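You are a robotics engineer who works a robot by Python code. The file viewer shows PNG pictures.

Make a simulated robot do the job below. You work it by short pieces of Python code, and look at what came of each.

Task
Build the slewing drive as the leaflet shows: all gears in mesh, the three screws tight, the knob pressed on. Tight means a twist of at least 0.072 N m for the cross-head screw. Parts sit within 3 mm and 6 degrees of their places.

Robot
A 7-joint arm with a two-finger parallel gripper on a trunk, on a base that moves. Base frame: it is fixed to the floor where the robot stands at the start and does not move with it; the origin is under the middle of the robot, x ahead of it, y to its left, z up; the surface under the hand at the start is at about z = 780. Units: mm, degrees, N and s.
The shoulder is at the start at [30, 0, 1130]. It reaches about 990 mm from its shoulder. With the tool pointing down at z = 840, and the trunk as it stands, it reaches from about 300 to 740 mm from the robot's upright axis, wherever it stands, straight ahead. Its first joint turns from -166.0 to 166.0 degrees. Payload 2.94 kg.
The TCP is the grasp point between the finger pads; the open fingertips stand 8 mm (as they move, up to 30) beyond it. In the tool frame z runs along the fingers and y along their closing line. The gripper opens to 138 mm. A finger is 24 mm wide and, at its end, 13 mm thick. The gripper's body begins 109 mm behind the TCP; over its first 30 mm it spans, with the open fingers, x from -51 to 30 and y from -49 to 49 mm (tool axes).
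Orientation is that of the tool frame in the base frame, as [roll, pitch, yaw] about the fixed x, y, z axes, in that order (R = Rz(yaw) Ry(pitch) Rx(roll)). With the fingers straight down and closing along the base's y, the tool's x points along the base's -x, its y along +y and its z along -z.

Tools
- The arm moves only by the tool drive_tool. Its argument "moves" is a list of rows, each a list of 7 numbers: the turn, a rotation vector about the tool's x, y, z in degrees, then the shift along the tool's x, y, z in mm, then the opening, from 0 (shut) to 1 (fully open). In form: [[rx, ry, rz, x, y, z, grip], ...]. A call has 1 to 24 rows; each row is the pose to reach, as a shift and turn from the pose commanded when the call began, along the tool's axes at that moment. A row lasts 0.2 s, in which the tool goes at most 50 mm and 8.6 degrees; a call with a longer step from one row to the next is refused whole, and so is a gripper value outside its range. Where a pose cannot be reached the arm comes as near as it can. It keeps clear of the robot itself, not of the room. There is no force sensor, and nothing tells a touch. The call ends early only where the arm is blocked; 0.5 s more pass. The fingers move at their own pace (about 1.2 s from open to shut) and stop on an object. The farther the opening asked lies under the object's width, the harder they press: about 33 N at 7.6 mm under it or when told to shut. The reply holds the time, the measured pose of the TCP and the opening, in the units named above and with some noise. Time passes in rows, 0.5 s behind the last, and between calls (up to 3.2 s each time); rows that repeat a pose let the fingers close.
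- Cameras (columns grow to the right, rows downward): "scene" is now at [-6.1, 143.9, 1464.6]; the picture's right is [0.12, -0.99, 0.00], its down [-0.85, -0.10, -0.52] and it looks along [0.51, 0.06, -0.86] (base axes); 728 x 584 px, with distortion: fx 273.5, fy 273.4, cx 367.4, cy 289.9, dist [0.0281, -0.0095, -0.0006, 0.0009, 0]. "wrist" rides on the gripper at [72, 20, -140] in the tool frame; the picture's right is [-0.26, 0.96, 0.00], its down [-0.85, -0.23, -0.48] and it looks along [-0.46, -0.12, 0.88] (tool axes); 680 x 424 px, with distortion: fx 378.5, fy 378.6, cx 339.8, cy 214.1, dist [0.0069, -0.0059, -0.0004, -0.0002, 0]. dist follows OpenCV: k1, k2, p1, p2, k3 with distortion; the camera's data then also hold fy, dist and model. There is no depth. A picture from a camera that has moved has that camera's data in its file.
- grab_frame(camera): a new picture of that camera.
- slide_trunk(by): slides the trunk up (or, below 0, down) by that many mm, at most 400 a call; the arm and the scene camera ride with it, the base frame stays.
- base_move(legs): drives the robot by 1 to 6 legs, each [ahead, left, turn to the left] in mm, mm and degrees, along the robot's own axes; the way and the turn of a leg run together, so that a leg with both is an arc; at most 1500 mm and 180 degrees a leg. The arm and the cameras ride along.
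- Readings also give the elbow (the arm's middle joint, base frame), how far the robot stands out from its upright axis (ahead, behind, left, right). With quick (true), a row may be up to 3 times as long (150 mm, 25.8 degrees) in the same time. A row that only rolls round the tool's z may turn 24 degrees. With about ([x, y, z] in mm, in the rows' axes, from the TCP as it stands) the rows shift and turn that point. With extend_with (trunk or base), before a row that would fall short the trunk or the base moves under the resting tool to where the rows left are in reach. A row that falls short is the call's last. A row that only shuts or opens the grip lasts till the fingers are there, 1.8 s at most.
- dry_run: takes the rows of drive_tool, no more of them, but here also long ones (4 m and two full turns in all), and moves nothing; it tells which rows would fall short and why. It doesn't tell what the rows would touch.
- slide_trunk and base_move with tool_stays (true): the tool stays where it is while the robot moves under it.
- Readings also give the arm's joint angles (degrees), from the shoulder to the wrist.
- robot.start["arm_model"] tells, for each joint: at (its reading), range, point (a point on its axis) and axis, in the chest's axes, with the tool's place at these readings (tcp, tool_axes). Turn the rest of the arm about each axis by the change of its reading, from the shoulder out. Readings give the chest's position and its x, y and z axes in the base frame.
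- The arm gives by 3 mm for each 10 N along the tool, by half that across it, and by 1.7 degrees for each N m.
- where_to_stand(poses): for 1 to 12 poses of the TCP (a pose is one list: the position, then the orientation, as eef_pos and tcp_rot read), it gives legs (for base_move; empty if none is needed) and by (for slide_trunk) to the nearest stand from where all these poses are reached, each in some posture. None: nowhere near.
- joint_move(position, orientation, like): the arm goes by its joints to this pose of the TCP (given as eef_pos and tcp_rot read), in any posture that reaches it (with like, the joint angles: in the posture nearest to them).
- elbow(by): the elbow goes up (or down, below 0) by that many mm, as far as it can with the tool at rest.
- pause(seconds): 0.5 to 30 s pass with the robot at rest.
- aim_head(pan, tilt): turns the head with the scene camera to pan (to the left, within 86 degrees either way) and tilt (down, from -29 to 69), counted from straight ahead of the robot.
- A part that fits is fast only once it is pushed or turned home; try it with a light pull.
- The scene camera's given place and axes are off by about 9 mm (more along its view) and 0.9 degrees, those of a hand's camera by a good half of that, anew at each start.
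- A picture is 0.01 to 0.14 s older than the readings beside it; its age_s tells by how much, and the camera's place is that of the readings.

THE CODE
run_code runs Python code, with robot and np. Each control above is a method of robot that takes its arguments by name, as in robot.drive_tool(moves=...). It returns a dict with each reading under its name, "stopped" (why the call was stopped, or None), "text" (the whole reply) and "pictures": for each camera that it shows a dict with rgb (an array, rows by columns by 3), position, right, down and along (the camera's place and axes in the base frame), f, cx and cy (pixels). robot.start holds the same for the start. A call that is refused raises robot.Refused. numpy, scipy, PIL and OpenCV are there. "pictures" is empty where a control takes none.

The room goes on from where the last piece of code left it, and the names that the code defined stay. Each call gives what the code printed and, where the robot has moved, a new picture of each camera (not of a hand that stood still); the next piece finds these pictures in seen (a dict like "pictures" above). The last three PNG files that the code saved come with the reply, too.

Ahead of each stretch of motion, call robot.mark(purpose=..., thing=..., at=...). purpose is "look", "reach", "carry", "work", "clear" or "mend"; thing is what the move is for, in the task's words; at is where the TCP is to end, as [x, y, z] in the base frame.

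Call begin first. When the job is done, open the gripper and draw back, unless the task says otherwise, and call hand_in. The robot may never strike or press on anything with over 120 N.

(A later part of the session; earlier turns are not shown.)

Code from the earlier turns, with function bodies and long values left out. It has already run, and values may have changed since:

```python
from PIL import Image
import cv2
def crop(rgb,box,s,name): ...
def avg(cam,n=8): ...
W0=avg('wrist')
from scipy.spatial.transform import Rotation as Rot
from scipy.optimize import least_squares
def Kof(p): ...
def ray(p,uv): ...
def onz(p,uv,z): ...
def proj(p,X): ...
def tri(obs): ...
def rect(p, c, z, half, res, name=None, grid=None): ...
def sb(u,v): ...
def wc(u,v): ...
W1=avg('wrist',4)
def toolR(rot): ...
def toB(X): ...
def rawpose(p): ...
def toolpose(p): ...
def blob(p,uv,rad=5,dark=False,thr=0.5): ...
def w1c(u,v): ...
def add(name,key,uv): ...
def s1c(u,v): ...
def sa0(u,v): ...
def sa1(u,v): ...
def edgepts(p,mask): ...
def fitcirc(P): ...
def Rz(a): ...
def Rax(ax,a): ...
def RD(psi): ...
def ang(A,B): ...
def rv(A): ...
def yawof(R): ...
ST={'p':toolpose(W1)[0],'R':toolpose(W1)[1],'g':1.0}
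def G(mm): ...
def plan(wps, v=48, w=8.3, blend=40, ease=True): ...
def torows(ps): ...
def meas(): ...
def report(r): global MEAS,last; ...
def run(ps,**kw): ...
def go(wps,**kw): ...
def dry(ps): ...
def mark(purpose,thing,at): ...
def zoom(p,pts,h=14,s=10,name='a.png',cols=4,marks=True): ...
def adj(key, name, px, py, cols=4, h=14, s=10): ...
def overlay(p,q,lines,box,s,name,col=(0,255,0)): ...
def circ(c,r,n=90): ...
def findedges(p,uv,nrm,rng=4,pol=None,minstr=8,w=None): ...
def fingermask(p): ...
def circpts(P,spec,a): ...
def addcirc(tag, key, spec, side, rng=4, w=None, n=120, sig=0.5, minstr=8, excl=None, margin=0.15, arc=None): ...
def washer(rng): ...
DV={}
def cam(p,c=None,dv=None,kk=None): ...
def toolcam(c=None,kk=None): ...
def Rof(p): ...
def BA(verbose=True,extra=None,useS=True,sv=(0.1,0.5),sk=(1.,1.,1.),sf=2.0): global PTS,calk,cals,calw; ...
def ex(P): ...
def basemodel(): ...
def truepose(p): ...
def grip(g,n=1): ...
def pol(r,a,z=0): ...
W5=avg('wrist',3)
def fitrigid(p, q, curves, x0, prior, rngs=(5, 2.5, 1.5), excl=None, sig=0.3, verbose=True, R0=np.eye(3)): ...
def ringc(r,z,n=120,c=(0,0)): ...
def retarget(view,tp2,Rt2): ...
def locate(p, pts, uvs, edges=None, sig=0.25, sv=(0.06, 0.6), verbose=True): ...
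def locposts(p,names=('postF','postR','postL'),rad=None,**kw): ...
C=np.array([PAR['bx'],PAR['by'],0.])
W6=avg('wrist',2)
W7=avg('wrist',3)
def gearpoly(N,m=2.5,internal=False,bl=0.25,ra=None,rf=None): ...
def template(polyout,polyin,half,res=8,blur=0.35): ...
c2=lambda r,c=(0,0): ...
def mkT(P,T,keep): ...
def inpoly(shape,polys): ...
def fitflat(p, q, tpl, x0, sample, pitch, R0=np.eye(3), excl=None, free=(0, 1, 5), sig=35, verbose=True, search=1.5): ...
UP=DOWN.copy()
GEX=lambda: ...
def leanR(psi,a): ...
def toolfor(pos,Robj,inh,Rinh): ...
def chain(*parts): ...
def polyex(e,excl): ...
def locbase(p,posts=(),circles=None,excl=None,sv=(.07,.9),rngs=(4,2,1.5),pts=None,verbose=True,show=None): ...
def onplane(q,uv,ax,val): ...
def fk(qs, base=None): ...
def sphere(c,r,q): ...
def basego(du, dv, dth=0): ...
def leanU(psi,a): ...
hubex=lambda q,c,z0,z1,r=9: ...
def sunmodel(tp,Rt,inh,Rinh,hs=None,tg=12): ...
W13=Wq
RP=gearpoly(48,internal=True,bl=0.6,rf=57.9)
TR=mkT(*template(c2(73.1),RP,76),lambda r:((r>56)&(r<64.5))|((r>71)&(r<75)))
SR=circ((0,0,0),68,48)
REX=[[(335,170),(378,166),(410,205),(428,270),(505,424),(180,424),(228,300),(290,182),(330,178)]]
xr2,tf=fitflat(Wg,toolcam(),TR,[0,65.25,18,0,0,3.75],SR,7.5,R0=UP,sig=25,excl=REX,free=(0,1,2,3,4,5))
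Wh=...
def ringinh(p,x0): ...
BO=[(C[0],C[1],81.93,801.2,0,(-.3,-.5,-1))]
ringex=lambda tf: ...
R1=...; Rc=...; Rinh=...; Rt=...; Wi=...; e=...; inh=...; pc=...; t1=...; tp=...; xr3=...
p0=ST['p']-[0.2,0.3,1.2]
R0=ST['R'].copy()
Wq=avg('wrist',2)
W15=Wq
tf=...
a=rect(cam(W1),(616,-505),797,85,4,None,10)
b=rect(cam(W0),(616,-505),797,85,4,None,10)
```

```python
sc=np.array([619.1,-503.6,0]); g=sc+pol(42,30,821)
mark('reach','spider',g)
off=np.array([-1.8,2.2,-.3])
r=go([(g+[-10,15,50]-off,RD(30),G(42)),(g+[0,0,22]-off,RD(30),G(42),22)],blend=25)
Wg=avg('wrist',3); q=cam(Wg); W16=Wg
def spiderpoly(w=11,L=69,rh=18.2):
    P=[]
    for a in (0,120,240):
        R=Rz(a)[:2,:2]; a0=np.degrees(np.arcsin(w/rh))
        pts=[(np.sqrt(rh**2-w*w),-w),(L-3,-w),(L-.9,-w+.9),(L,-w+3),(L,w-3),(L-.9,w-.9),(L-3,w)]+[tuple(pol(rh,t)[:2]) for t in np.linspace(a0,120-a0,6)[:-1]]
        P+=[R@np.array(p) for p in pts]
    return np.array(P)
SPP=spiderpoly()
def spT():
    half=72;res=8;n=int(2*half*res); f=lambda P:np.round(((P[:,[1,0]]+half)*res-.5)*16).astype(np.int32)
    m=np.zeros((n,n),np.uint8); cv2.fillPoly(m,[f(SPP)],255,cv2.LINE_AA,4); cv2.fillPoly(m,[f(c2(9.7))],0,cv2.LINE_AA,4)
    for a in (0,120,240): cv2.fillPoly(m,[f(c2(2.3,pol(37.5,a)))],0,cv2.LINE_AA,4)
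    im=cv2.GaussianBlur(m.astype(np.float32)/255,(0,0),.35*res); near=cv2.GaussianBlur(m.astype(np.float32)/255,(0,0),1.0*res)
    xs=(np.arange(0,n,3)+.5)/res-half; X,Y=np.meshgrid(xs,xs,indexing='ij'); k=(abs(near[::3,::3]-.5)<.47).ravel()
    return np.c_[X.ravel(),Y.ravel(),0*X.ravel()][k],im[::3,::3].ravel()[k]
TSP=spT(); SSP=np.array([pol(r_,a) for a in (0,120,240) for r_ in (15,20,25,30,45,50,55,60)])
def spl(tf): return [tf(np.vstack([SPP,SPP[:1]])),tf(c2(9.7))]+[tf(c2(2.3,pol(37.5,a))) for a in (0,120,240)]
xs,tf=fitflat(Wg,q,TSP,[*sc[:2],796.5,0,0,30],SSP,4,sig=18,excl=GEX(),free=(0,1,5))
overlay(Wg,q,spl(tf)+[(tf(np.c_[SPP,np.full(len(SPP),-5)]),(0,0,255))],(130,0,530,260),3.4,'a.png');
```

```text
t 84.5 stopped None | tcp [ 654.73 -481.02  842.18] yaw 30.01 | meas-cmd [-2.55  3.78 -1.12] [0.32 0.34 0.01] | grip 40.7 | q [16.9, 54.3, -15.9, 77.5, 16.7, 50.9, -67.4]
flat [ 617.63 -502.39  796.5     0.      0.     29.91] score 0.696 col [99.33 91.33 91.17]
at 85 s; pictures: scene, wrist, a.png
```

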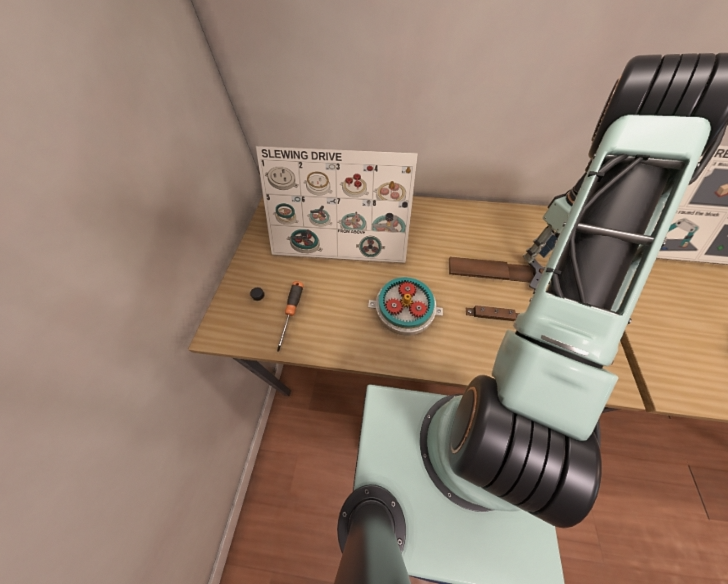

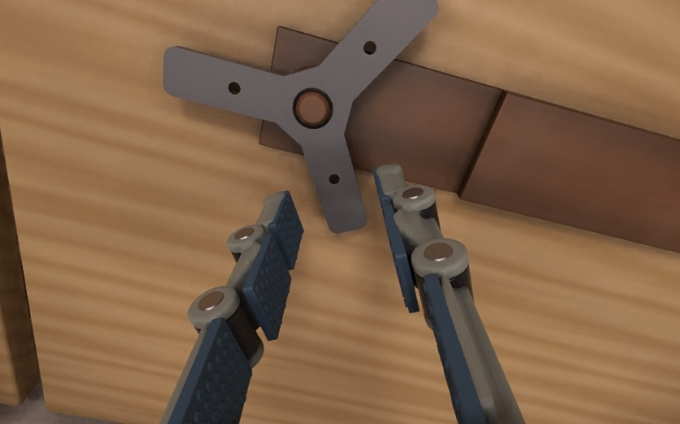

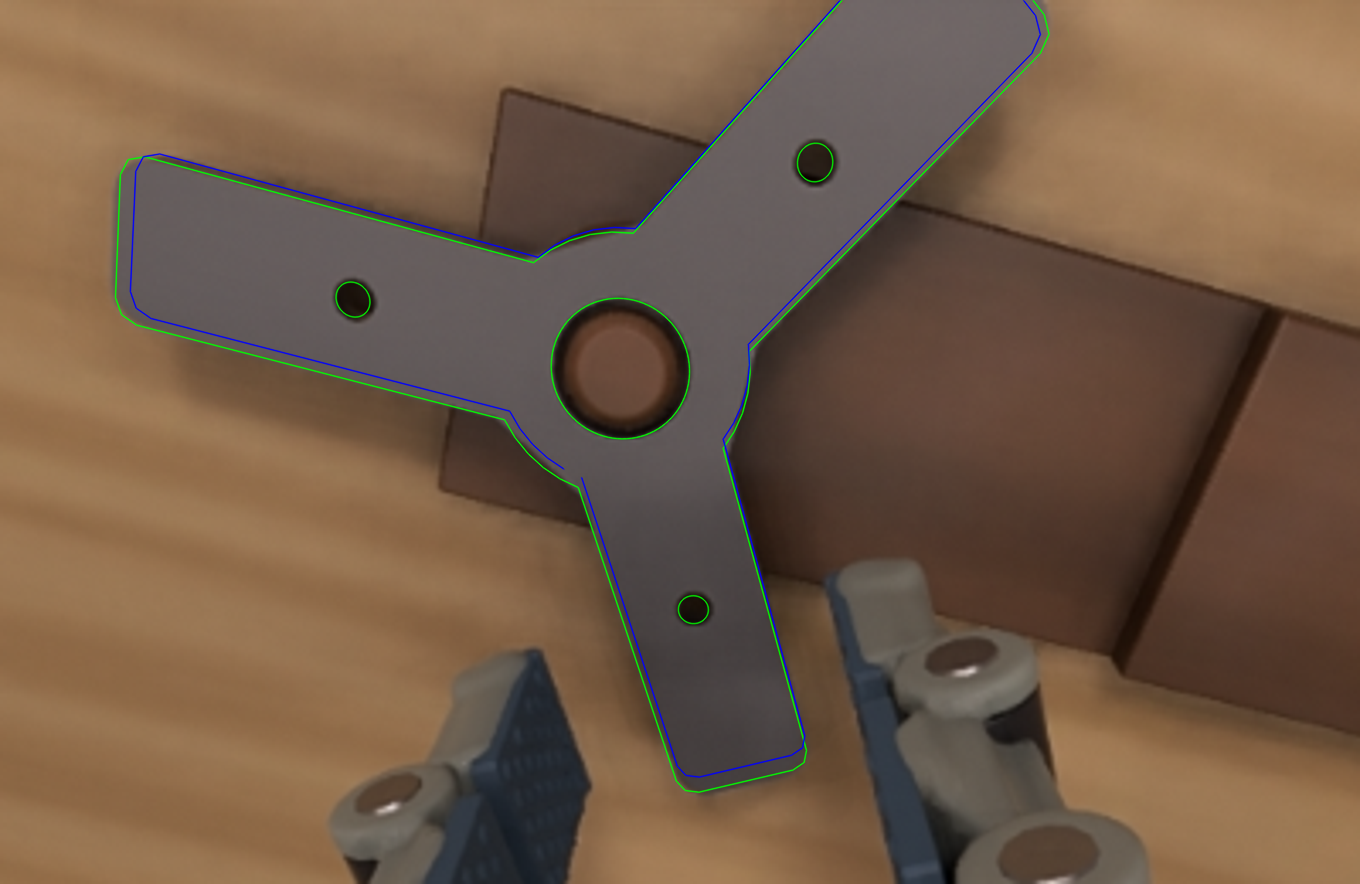

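```python
def spholes(p,q,x,R0=np.eye(3),free=(0,1,2,5),use=(0,120,240),prior=None):
    H=np.array([pol(37.5,a) for a in use]); x=np.array(x,float); free=list(free)
    T=lambda x,P:P@(R0@Rot.from_rotvec(np.radians([x[3],x[4],0])).as_matrix()@Rz(x[5])).T+x[:3]
    uv=[blob(p,proj(q,h),3.4*q['f']/((h-q['position'])@q['along']),True,0.45) for h in T(x,H)]
    def f(v): y=x.copy(); y[free]=v; return (proj(q,T(y,H))-uv).ravel()
    s=least_squares(f,x[free]); x[free]=s.x; print('holes',x,s.fun); return x
xs=spholes(Wg,q,xs)
tp,Rt=toolpose(Wg)
pc,Rc=retarget((tp,Rt),xs[:3]+pol(40,xs[5],23.5),RD(xs[5]))
r=run(chain(([(pc,Rc,G(36))],dict(v=14)),('hold',2,None),('hold',1,G(10))))
Wg=avg('wrist',2)
PEX=[[(345,168),(385,164),(415,200),(436,262),(510,424),(420,424),(368,322),(355,230)],[(330,228),(316,184),(290,184),(226,300),(150,424),(262,424)]]
xs2,tf=fitflat(Wg,toolcam(),TSP,[40,0,23.5,0,0,0],SSP,2,R0=UP,sig=18,excl=PEX,free=(0,1,2,5))
xs2=spholes(Wg,toolcam(),xs2,UP)
overlay(Wg,toolcam(),spl(tf),(130,0,530,260),3.4,'a.png');
inh=xs2[:3].copy(); Rinh=UP@Rz(xs2[5])
```

```text
holes [ 617.9  -502.26  795.77    0.      0.     29.77] [-0.3   0.04  0.1  -0.21  0.16  0.19]
t 86.1 stopped None | tcp [ 653.09 -483.55  820.48] yaw 29.78 | meas-cmd [-2.08  2.64  0.09] [0.28 0.34 0.01] | grip 22.1 | q [16.3, 56.3, -17.2, 78.3, 19.2, 48.2, -69.0]
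flat [40.45 -0.08 22.01  0.    0.   -0.04] score 0.787 col [100.25  92.75  92.75]
holes [40.11 -0.11 22.88  0.    0.   -0.09] [-0.11 -0.17  0.16 -0.01 -0.07  0.16]
at 86 s; pictures: scene, wrist, a.png
```

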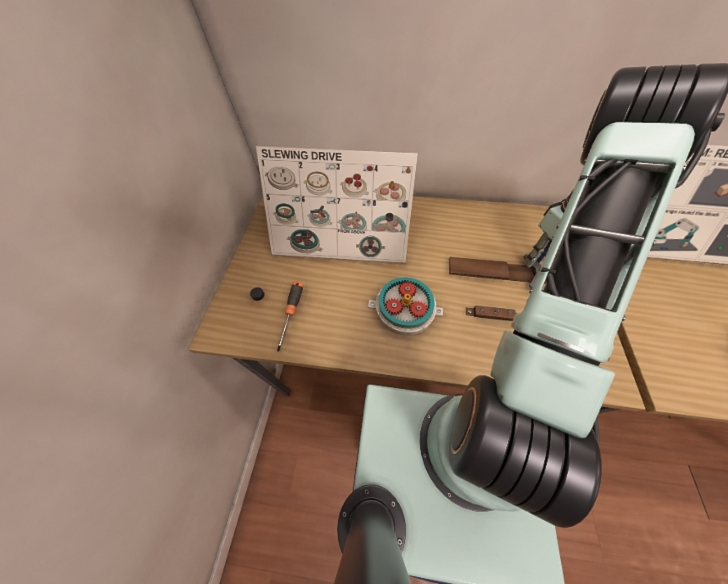

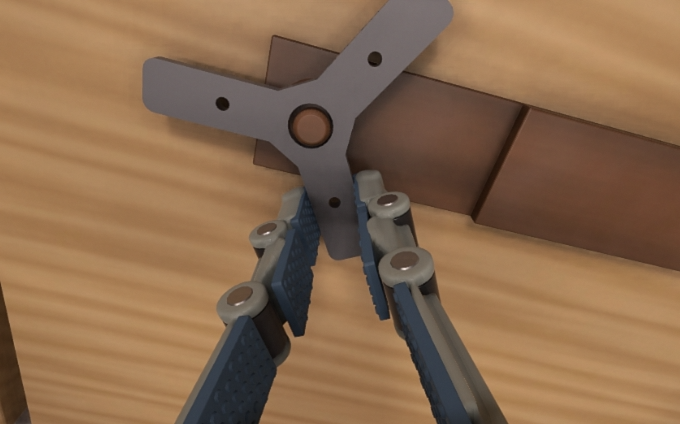

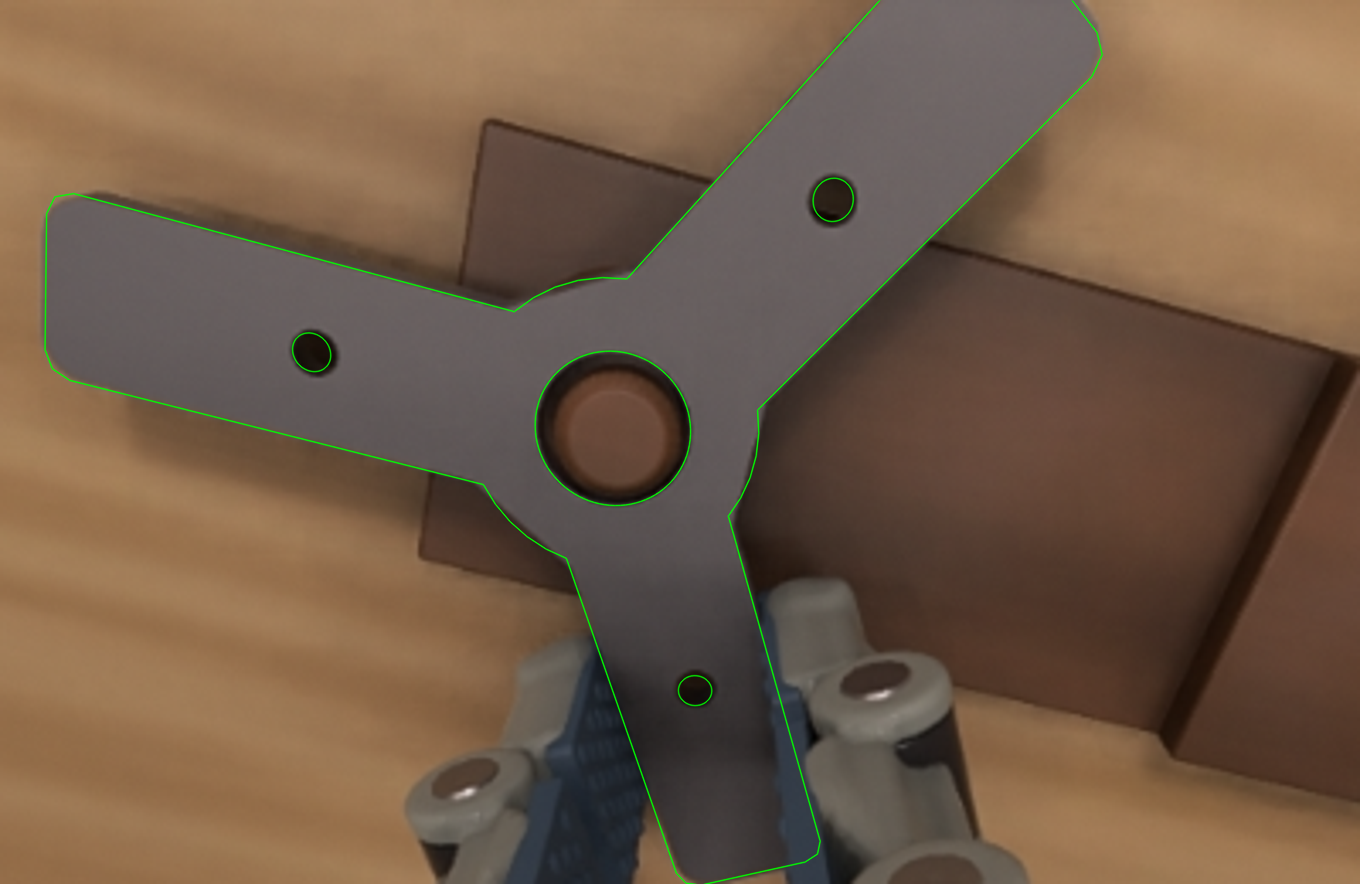

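```python
tF,RF=toolfor([*C[:2],852],Rz(0),inh,Rinh); print(tF)
mark('carry','spider',tF-[0,0,24])
p0=ST['p'].copy(); off=np.array([-1.3,1.9,1.2])
r=go([(p0+[0,0,30],ST['R'],G(10),16),(p0+[-20,45,75],RD(26),G(10)),(tF+[0,-10,28]-off,RF,G(10)),(tF-off,RF,G(10),16)],blend=22)
Wh=avg('wrist',3)
xs3=spholes(Wh,toolcam(),xs2,UP)
overlay(Wh,cam(Wh),basemodel(),(100,0,540,300),3,'a.png');
```

```text
[ 498.78 -118.28  874.88]
t 89.2 stopped None | tcp [ 501.18 -118.52  874.6 ] yaw 0.13 | meas-cmd [1.1  1.67 0.92] [0.21 0.11 0.04] | grip 22.1 | q [-34.3, 27.6, -22.9, 125.5, 21.1, 30.6, -5.0]
holes [39.8  -0.41 21.49  0.    0.    0.01] [-0.12  1.03 -0.61 -0.46  0.75 -0.42]
at 89 s; pictures: scene, wrist, a.png
```

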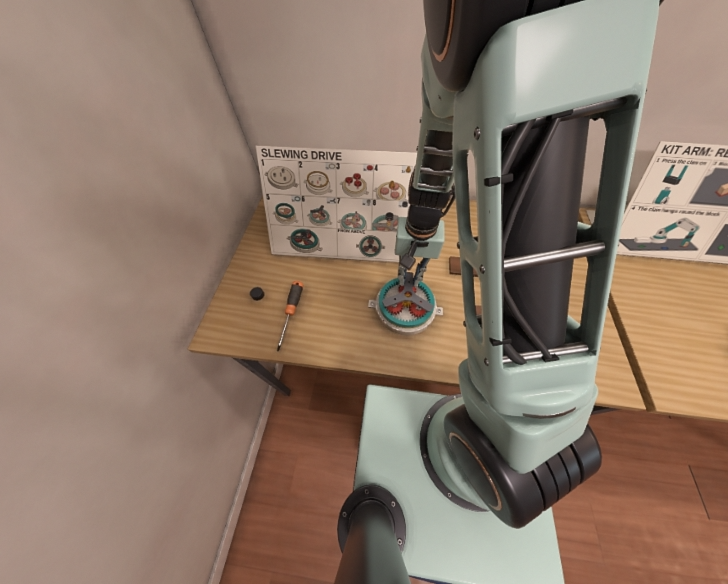

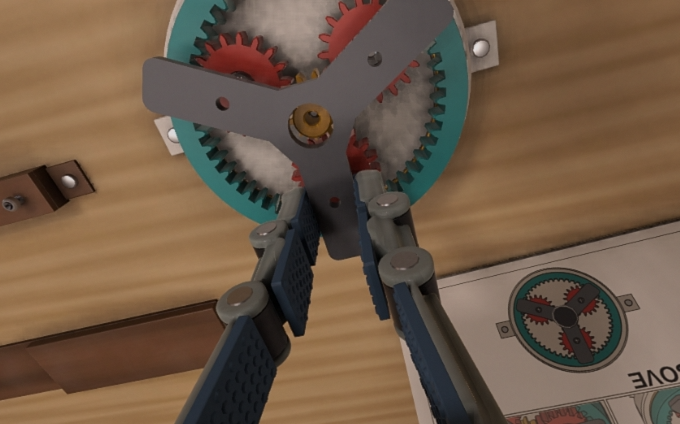

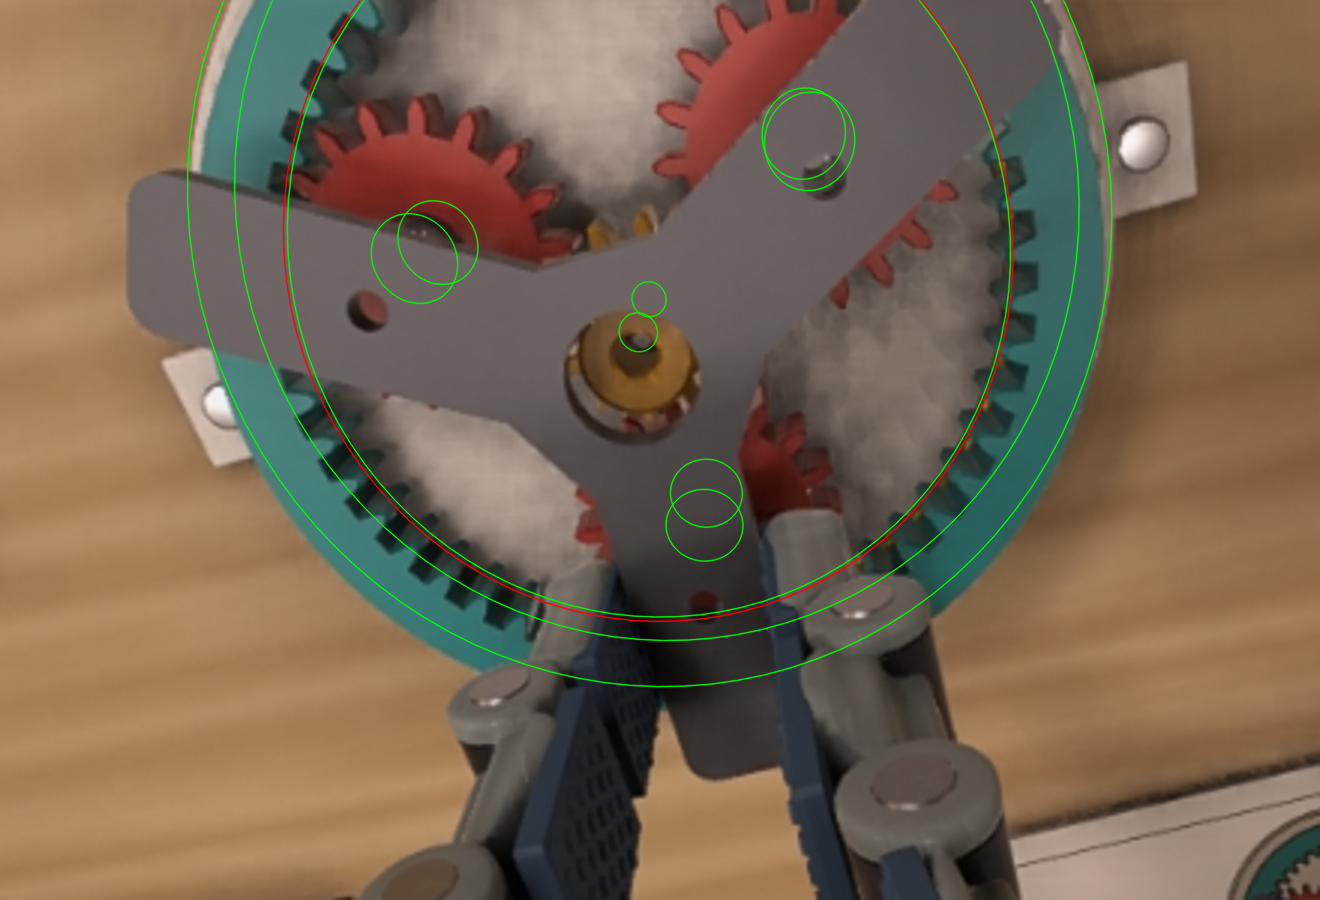

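```python
FX2=[[(365,160),(400,160),(435,195),(466,255),(530,424),(450,424),(398,310)]]
locbase(W15,('postF','postR','postL'),circles=[(C[0],C[1],81.93,801.2,0,(-.3,-.5,-1))],excl=FX2+[[(470,0),(680,0),(680,300),(380,300),(380,225),(470,200)]],sv=(.05,.9))
xring,L=fitrigid(W15,cam(W15),[(*ringc(73.1,0),1,(1,0,-.3))],[458.9,-118.3,822.3,0,0,0],[3,3,3,.05,.05,.01],excl=FX2,rngs=(3,2))
xx,tfr=fitflat(W15,cam(W15),TR,[*C[:2],821.5,0,0,0],SR,0,sig=25,excl=FX2,free=(0,1,2,5),search=0)
a,tfa=fitflat(Wg,toolcam(),TSP,xs2,SSP,0,R0=UP,sig=18,excl=PEX,free=(0,1,2,3,4,5),search=0)
b,tfb=fitflat(Wh,toolcam(),TSP,xs2,SSP,0,R0=UP,sig=18,excl=PEX,free=(0,1,2,3,4,5),search=0)
spex=lambda tf:[np.round(proj(toolcam(),tf(spiderpoly(13.5,71.5,21)))).tolist()]
RC=[(C[0],C[1],81.93,801.2,0,(-.3,-.5,-1)),(xring[0],xring[1],73.1,xring[2],1,(1,0,-.3))]
locbase(Wh,(),circles=RC,excl=PEX+spex(tfb)+[[(150,125),(470,125),(470,260),(150,260)]]*0,sv=(.05,.9))
tp,Rt=truepose(Wh); print('spider',tp+Rt@inh,rv(Rt@Rinh),C)
hub=onz(cam(Wh),(100+638/3-.5,357/3-.5),841.3); print('hub',hub)
overlay(Wh,cam(Wh),[circ(xring[:3],73.1),circ((*C[:2],801.2),81.93),circ((*C[:2],840.5),9),circ((*C[:2],841.3),3.3)],(100,0,540,300),3,'a.png');
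```

```text
dv [ 0.   -0.01  0.01  1.79  0.42  0.5 ] +- [0.12 0.1  0.22] n 35 med 0.09 pts [ 0.17  0.12 -0.11 -0.09 -0.01 -0.23]
fit [ 459.01 -118.16  823.41    0.04    0.03    0.  ] +- [0.07 0.1  0.11 0.1  0.07 0.01] n 62 med|r| 0.08
flat [ 458.9  -118.16  823.25    0.      0.     -0.14] score 0.804 col [41.5 99.5 95.5]
flat [40.38 -0.12 22.72  0.16  1.81 -0.06] score 0.789 col [100.5   92.75  92.25]
flat [40.4  -0.06 22.25 -0.02  0.46 -0.09] score 0.678 col [102.67  94.33  93.67]
dv [ 1.05 -0.    0.   -1.31 -2.16 -0.03] +- [0.12 0.34 0.1 ] n 68 med 0.20 pts []
spider [ 459.71 -120.38  851.77] [1.26 0.1  0.05] [ 458.66 -118.45    0.  ]
hub [ 459.   -119.86  841.3 ]
at 89 s; pictures: a.png
```

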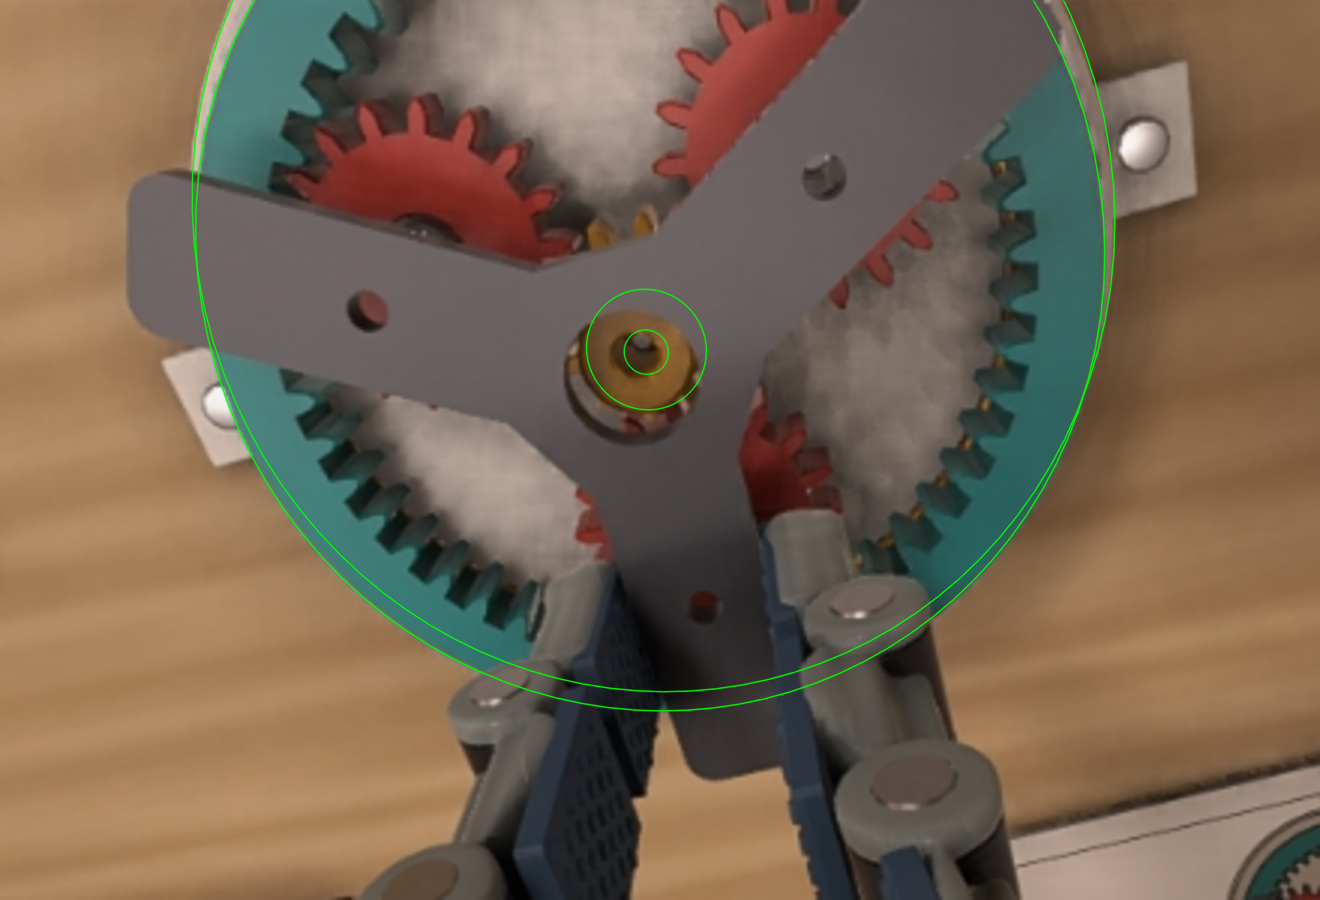

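```python
def rob(r,c=1.5): return np.sign(r)*np.sqrt(c*c*np.log1p(r*r/c/c))
def locbase(p,posts=(),circles=None,excl=None,sv=(.05,.9),rngs=(4,2,1.5),pts=None,verbose=True,ringhide=True):
    if 'key' not in p: p['key']='V%d'%len(DV)
    DV[p['key']]=np.zeros(6)
    if circles is None: circles=RC
    d=np.zeros(6); svv=np.repeat(sv,3)
    for rng in rngs:
        q=cam(p,dv=d); A=[np.zeros((0,3))];E=[np.zeros((0,2))];Nn=[np.zeros((0,2))]
        hide=[np.round(proj(q,circ(xring[:3],75))).tolist()] if ringhide else []
        for cx,cy,r_,z,side,w in circles:
            X,no=ringc(r_,z,int(max(24,min(120,r_*3))),(cx,cy)); dd=X-q['position']; fac=(no*dd).sum(1)/np.linalg.norm(dd,axis=1)
            m=np.ones(len(X),bool) if side==0 else fac*side>-0.02
            uv=proj(q,X); t=proj(q,X+np.cross([0,0,1],no)*.05)-uv; t/=np.linalg.norm(t,axis=1)[:,None]; nr=np.c_[t[:,1],-t[:,0]]
            nr*=np.sign((nr*(proj(q,X+no*.05)-uv)).sum(1))[:,None]
            if r_>80: m&=polyex(uv,hide)
            e,ok=findedges(p,uv,nr,rng,w=w,minstr=8); m&=ok&polyex(e,excl); A.append(X[m]);E.append(e[m]);Nn.append(nr[m])
        A=np.vstack(A);E=np.vstack(E);Nn=np.vstack(Nn)
        PP=[PTS[n] for n in posts]+[a for a,b in (pts or [])]
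        UV=[blob(p,proj(q,PTS[n]),3.0*q['f']/((PTS[n]-q['position'])@q['along']),True,0.45) for n in posts]+[b for a,b in (pts or [])]
        def f(d):
            q=cam(p,dv=d); o=[d/svv]
            if len(A): o.append(rob(((proj(q,A).reshape(-1,2)-E)*Nn).sum(1)/0.5))
            if PP: o.append(rob(((proj(q,PP).reshape(-1,2)-np.array(UV))/0.25).ravel()))
            return np.concatenate(o)
        s=least_squares(f,d); d=s.x
    DV[p['key']]=d; rr=f(d)
    if verbose: print('dv',d,'+-',np.sqrt(np.diag(np.linalg.pinv(s.jac.T@s.jac)))[3:],'n',len(A),'med %.2f'%(np.median(abs(rr[6:6+len(A)]))*.5 if len(A) else 0),'pts',rr[6+len(A):]*.25)
locbase(Wh,(),excl=PEX+spex(tfb))
tp,Rt=truepose(Wh); print('spider',tp+Rt@inh,rv(Rt@Rinh),C)
hub=onz(cam(Wh),(100+638/3-.5,357/3-.5),841.3); print('hub',hub)
overlay(Wh,cam(Wh),[circ(xring[:3],73.1),circ((*C[:2],801.2),81.93),circ((*C[:2],840.5),9),circ((*C[:2],841.3),3.3)],(100,0,540,300),3,'a.png');
```

```text
dv [ 0.01  0.    0.   -1.39 -0.72 -0.11] +- [0.12 0.09 0.11] n 54 med 0.07 pts []
spider [ 459.63 -119.35  851.68] [0.22 0.11 0.05] [ 458.66 -118.45    0.  ]
hub [ 458.9 -119.   841.3]
at 89 s; pictures: a.png
```

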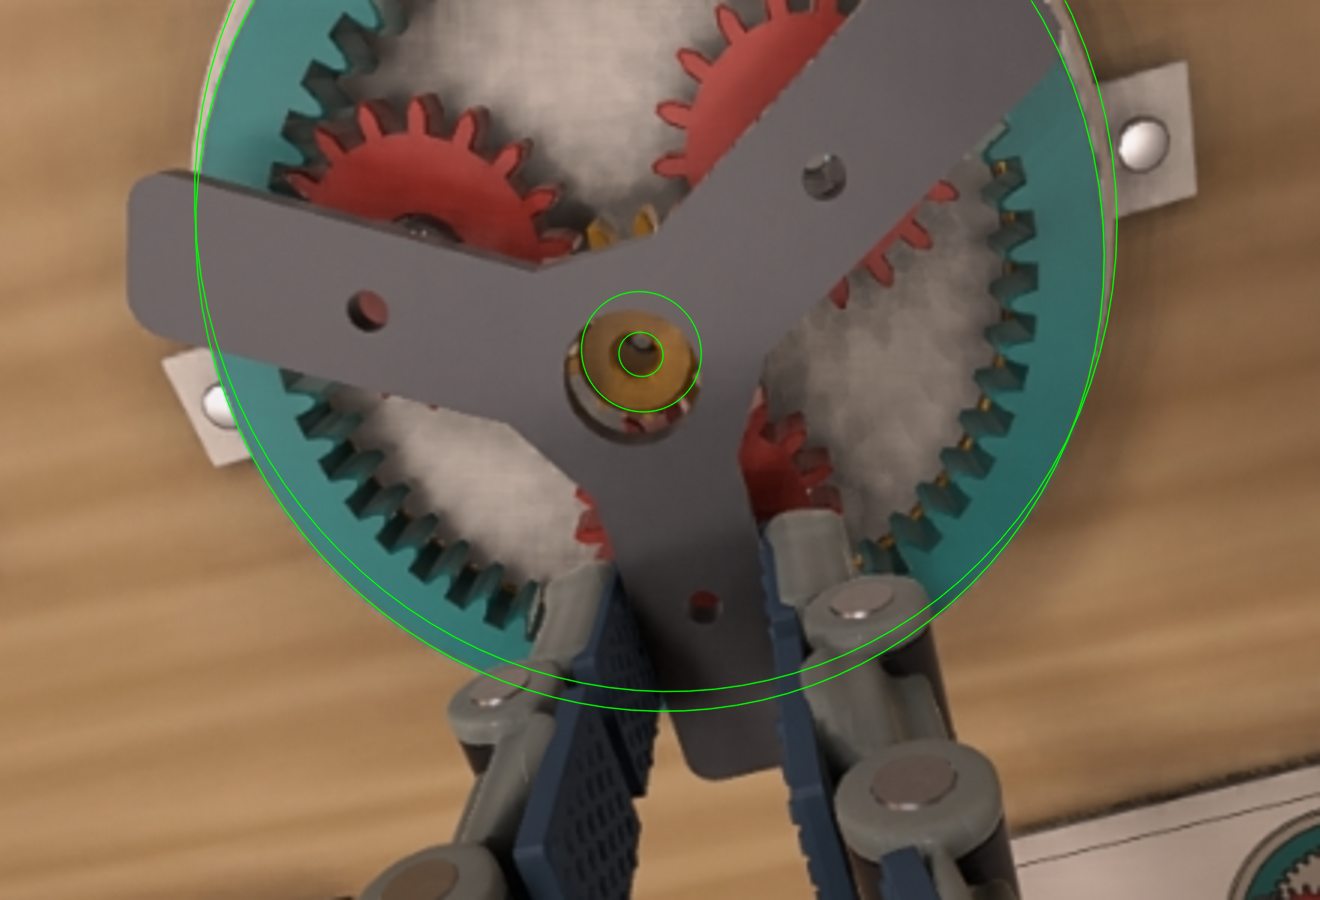

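```python
t1,R1=toolfor([458.75,-118.65,848.5],Rz(0),inh,Rinh); pc,Rc=retarget(Wh,t1,R1)
r=go([(pc,Rc,G(10),3.5),(pc-[0,0,18.5],Rc,G(10),5)],ease=False,blend=0)
Wi=avg('wrist',3)
b,tfb=fitflat(Wi,toolcam(),TSP,xs2,SSP,0,R0=UP,sig=18,excl=PEX,free=(0,1,2,3,4,5),search=0)
locbase(Wi,(),excl=PEX+spex(tfb))
tp,Rt=truepose(Wi); print('spider',tp+Rt@inh,rv(Rt@Rinh),C)
q=cam(Wi)
overlay(Wi,q,[circ(PTS[n],2.0) for n in ('postF','postR','postL')]+[circ((*C[:2],841.3),3.3)],(190,20,420,240),5.5,'a.png');
```

```text
t 90.4 stopped None | tcp [ 498.52 -117.97  853.74] yaw 0.16 | meas-cmd [-0.63  1.45  1.67] [0.38 0.2  0.11] | grip 22.1 | q [-32.6, 30.4, -20.8, 125.7, 23.0, 27.5, -6.5]
flat [40.58  0.02 21.67  0.16 -0.28 -0.02] score 0.642 col [94.67 86.83 86.83]
dv [ 0.01  0.    0.    0.2  -0.81  0.15] +- [0.1  0.08 0.08] n 55 med 0.09 pts []
spider [ 458.57 -118.93  831.07] [0.17 0.09 0.07] [ 458.66 -118.45    0.  ]
at 90 s; pictures: scene, wrist, a.png
```

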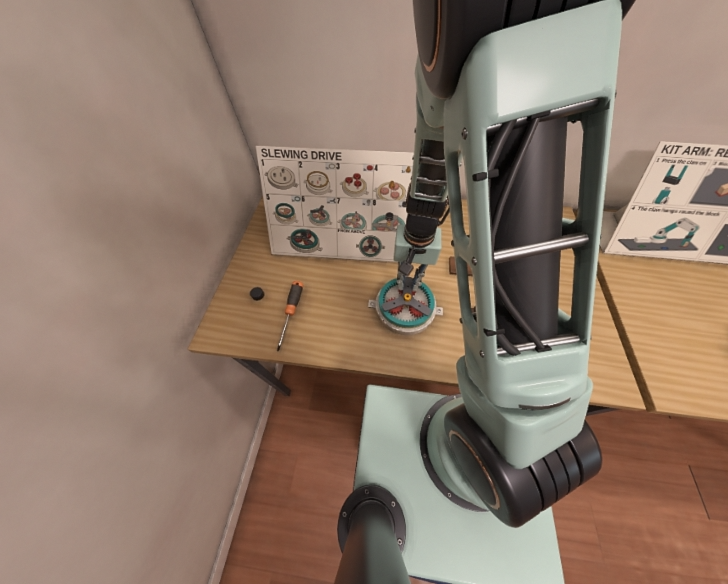

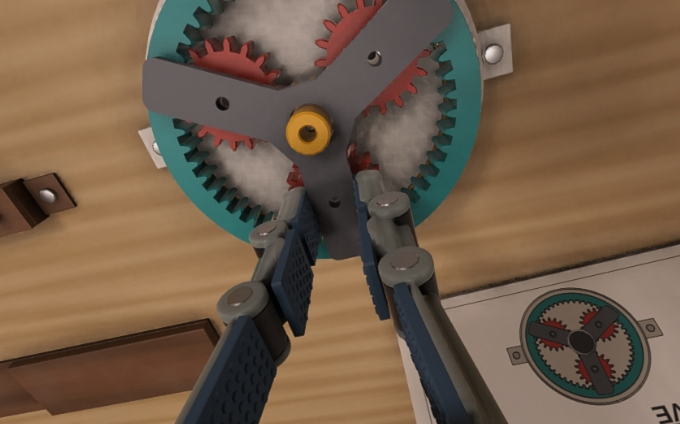

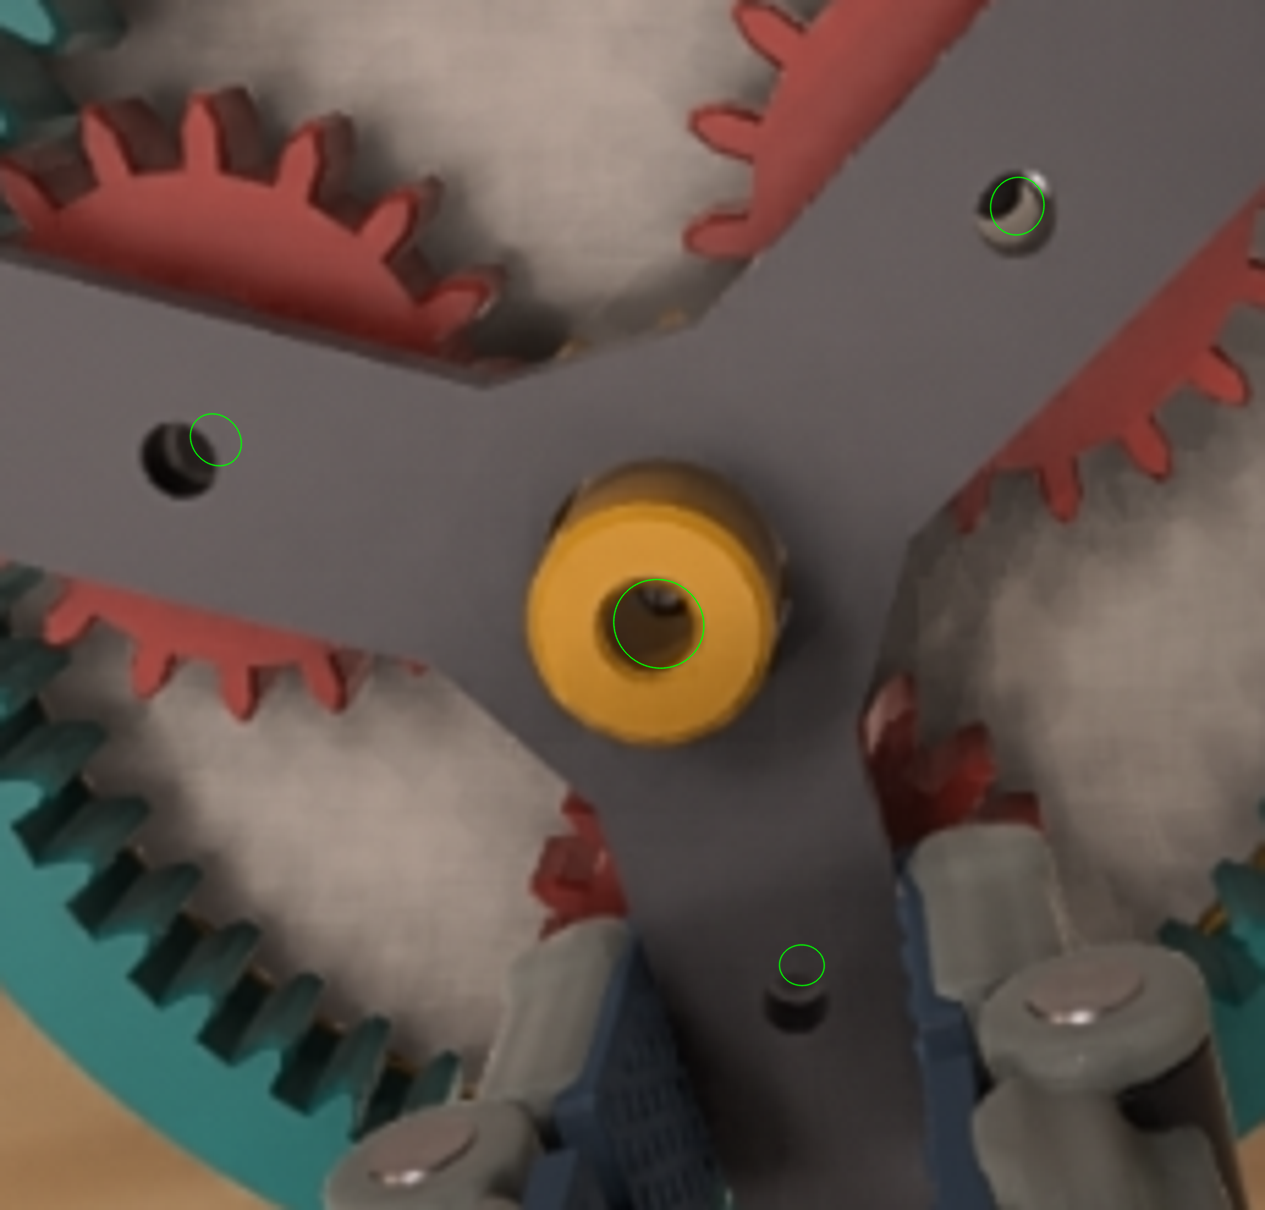

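```python
def lugfit(p,q,sgn,x0,verbose=False):
    # fit the three free edges of a lug (top face) -> returns edge points
    pass
def corner(p,uv,win=4):
    g=p['f32'].mean(2) if 'f32' in p else p['rgb'].mean(2).astype(np.float32)
    g=p['f32'][...,2].copy()
    c=np.array([[uv]],np.float32); cv2.cornerSubPix(g,c,(win,win),(-1,-1),(3,40,0.01)); return c[0,0].astype(float)
LUG={'LRa':np.array([446.6,-221.5,781]),'LRb':np.array([470.7,-221.5,781]),'LLa':np.array([446.6,-15.4,781]),'LLb':np.array([470.7,-15.4,781])}
vs={'W5':W5,'W6':W6,'W7':W7,'W13':W13,'W15':W15,'Wi':Wi}
for k in ('W13','Wi','W7','W15'): zoom(vs[k],[(n,proj(cam(vs[k]),X)) for n,X in LUG.items()],name='z%s.png'%k)
Image.fromarray(np.vstack([np.array(Image.open('z%s.png'%k)) for k in ('W13','Wi','W7','W15')])).save('a.png')
import os
for k in ('W13','Wi','W7','W15'): os.remove('z%s.png'%k)
```

```text
at 90 s; pictures: a.png
```

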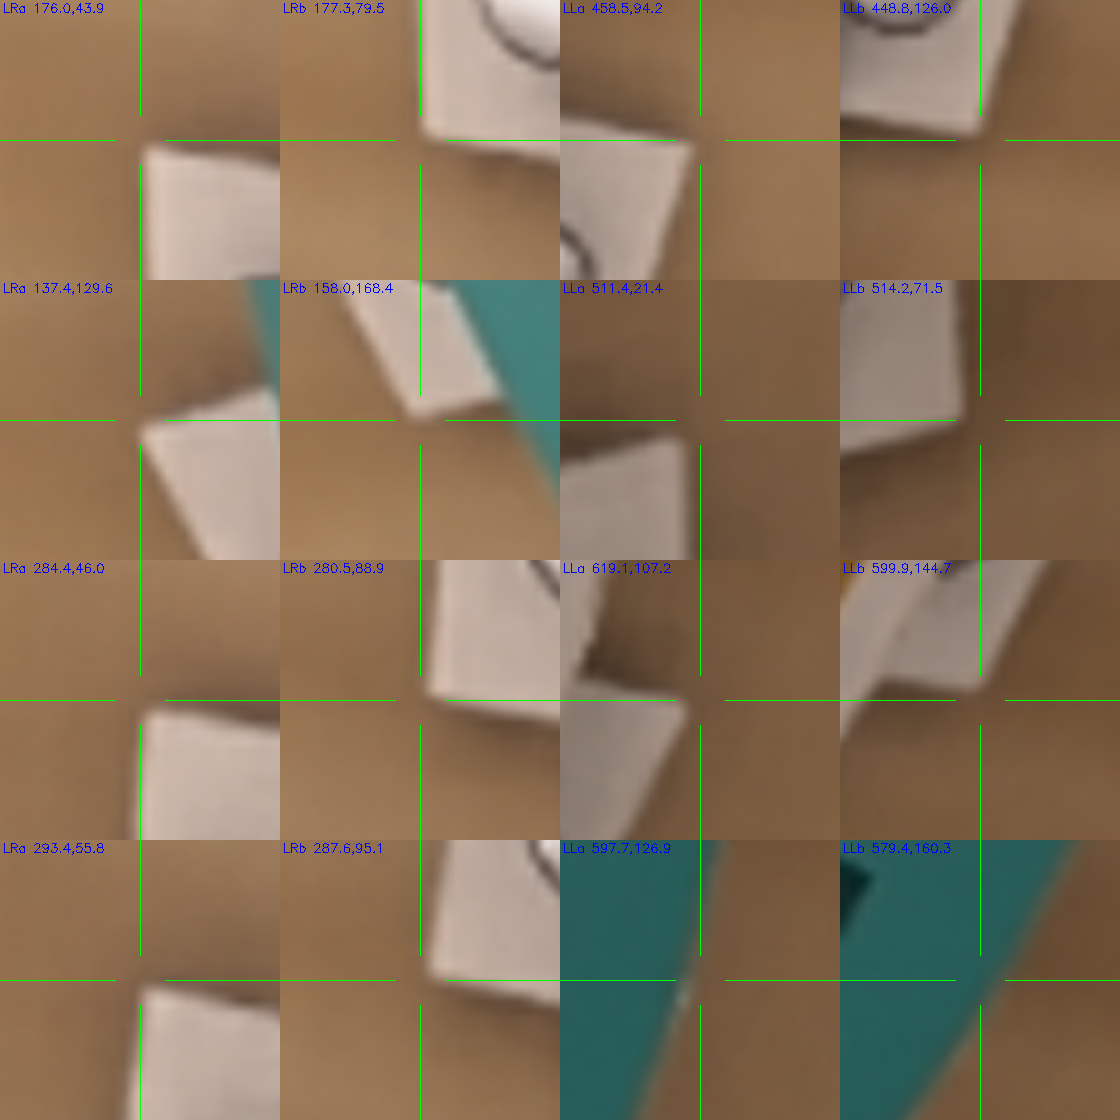

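```python
for n in LUG:
    obs=[]
    for k in ('W5','W6','W7','W13','W15'):
        q=cam(vs[k]); uv=proj(q,LUG[n])
        if n[:2]=='LL' and k in('W5','W6','W15'): continue
        obs.append(onz(q,corner(vs[k],uv),781))
    print(n,np.array(obs)[:,:2].round(2).tolist()); LUG[n]=np.mean(obs,0)
def lugpts(p,names):
    q=cam(p,dv=np.zeros(6)); return [(LUG[n],corner(p,corner(p,proj(q,LUG[n]),6))) for n in names]
locbase(Wi,(),circles=RC[:1],excl=PEX+spex(tfb),pts=lugpts(Wi,LUG))
tp,Rt=truepose(Wi); print('spider',tp+Rt@inh,rv(Rt@Rinh),C)
t1,R1=toolfor([*C[:2],828.0],Rz(0),inh,Rinh); pc,Rc=retarget(Wi,t1,R1)
r=go([(pc,Rc,G(10),2)],ease=False)
Wj=avg('wrist',3)
b,tfb=fitflat(Wj,toolcam(),TSP,xs2,SSP,0,R0=UP,sig=18,excl=PEX,free=(0,1,2,3,4,5),search=0)
locbase(Wj,(),circles=RC[:1],excl=PEX+spex(tfb),pts=lugpts(Wj,LUG))
tp,Rt=truepose(Wj); print('spider',tp+Rt@inh,rv(Rt@Rinh),C)
q=cam(Wj)
overlay(Wj,q,[circ(PTS[n],2.0) for n in ('postF','postR','postL')]+[circ((*C[:2],841.3),3.3)],(190,20,420,240),5.5,'a.png');
```

```text
LRa [[446.91, -220.96], [446.83, -220.92], [447.12, -220.96], [446.97, -221.09], [446.92, -221.01]]
LRb [[470.11, -220.87], [470.27, -220.77], [470.32, -220.99], [470.2, -221.19], [470.25, -220.99]]
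LLa [[446.9, -15.94], [447.05, -15.93]]
LLb [[470.17, -15.88], [470.36, -15.88]]
dv [-0.   -0.   -0.03  0.1  -0.17 -0.22] +- [0.09 0.11 0.15] n 6 med 0.21 pts [ 0.11  0.02 -0.17 -0.12  0.04  0.02 -0.16  0.1 ]
spider [ 458.48 -118.27  830.71] [0.15 0.08 0.04] [ 458.66 -118.45    0.  ]
t 90.9 stopped None | tcp [ 498.8  -117.59  852.51] yaw 0.08 | meas-cmd [-0.51  1.97  3.09] [0.49 0.24 0.07] | grip 22.1 | q [-32.4, 30.6, -20.6, 125.7, 23.1, 27.4, -6.6]
flat [40.61  0.06 21.42  0.37 -0.43 -0.  ] score 0.630 col [94.83 87.   86.5 ]
dv [ 0.    0.   -0.   -0.11 -0.4  -0.32] +- [0.09 0.1  0.16] n 6 med 0.23 pts [ 0.14  0.12 -0.16 -0.1   0.28  0.04 -0.18 -0.07]
spider [ 458.56 -118.11  829.34] [ 0.11  0.04 -0.01] [ 458.66 -118.45    0.  ]
at 91 s; pictures: scene, wrist, a.png
```

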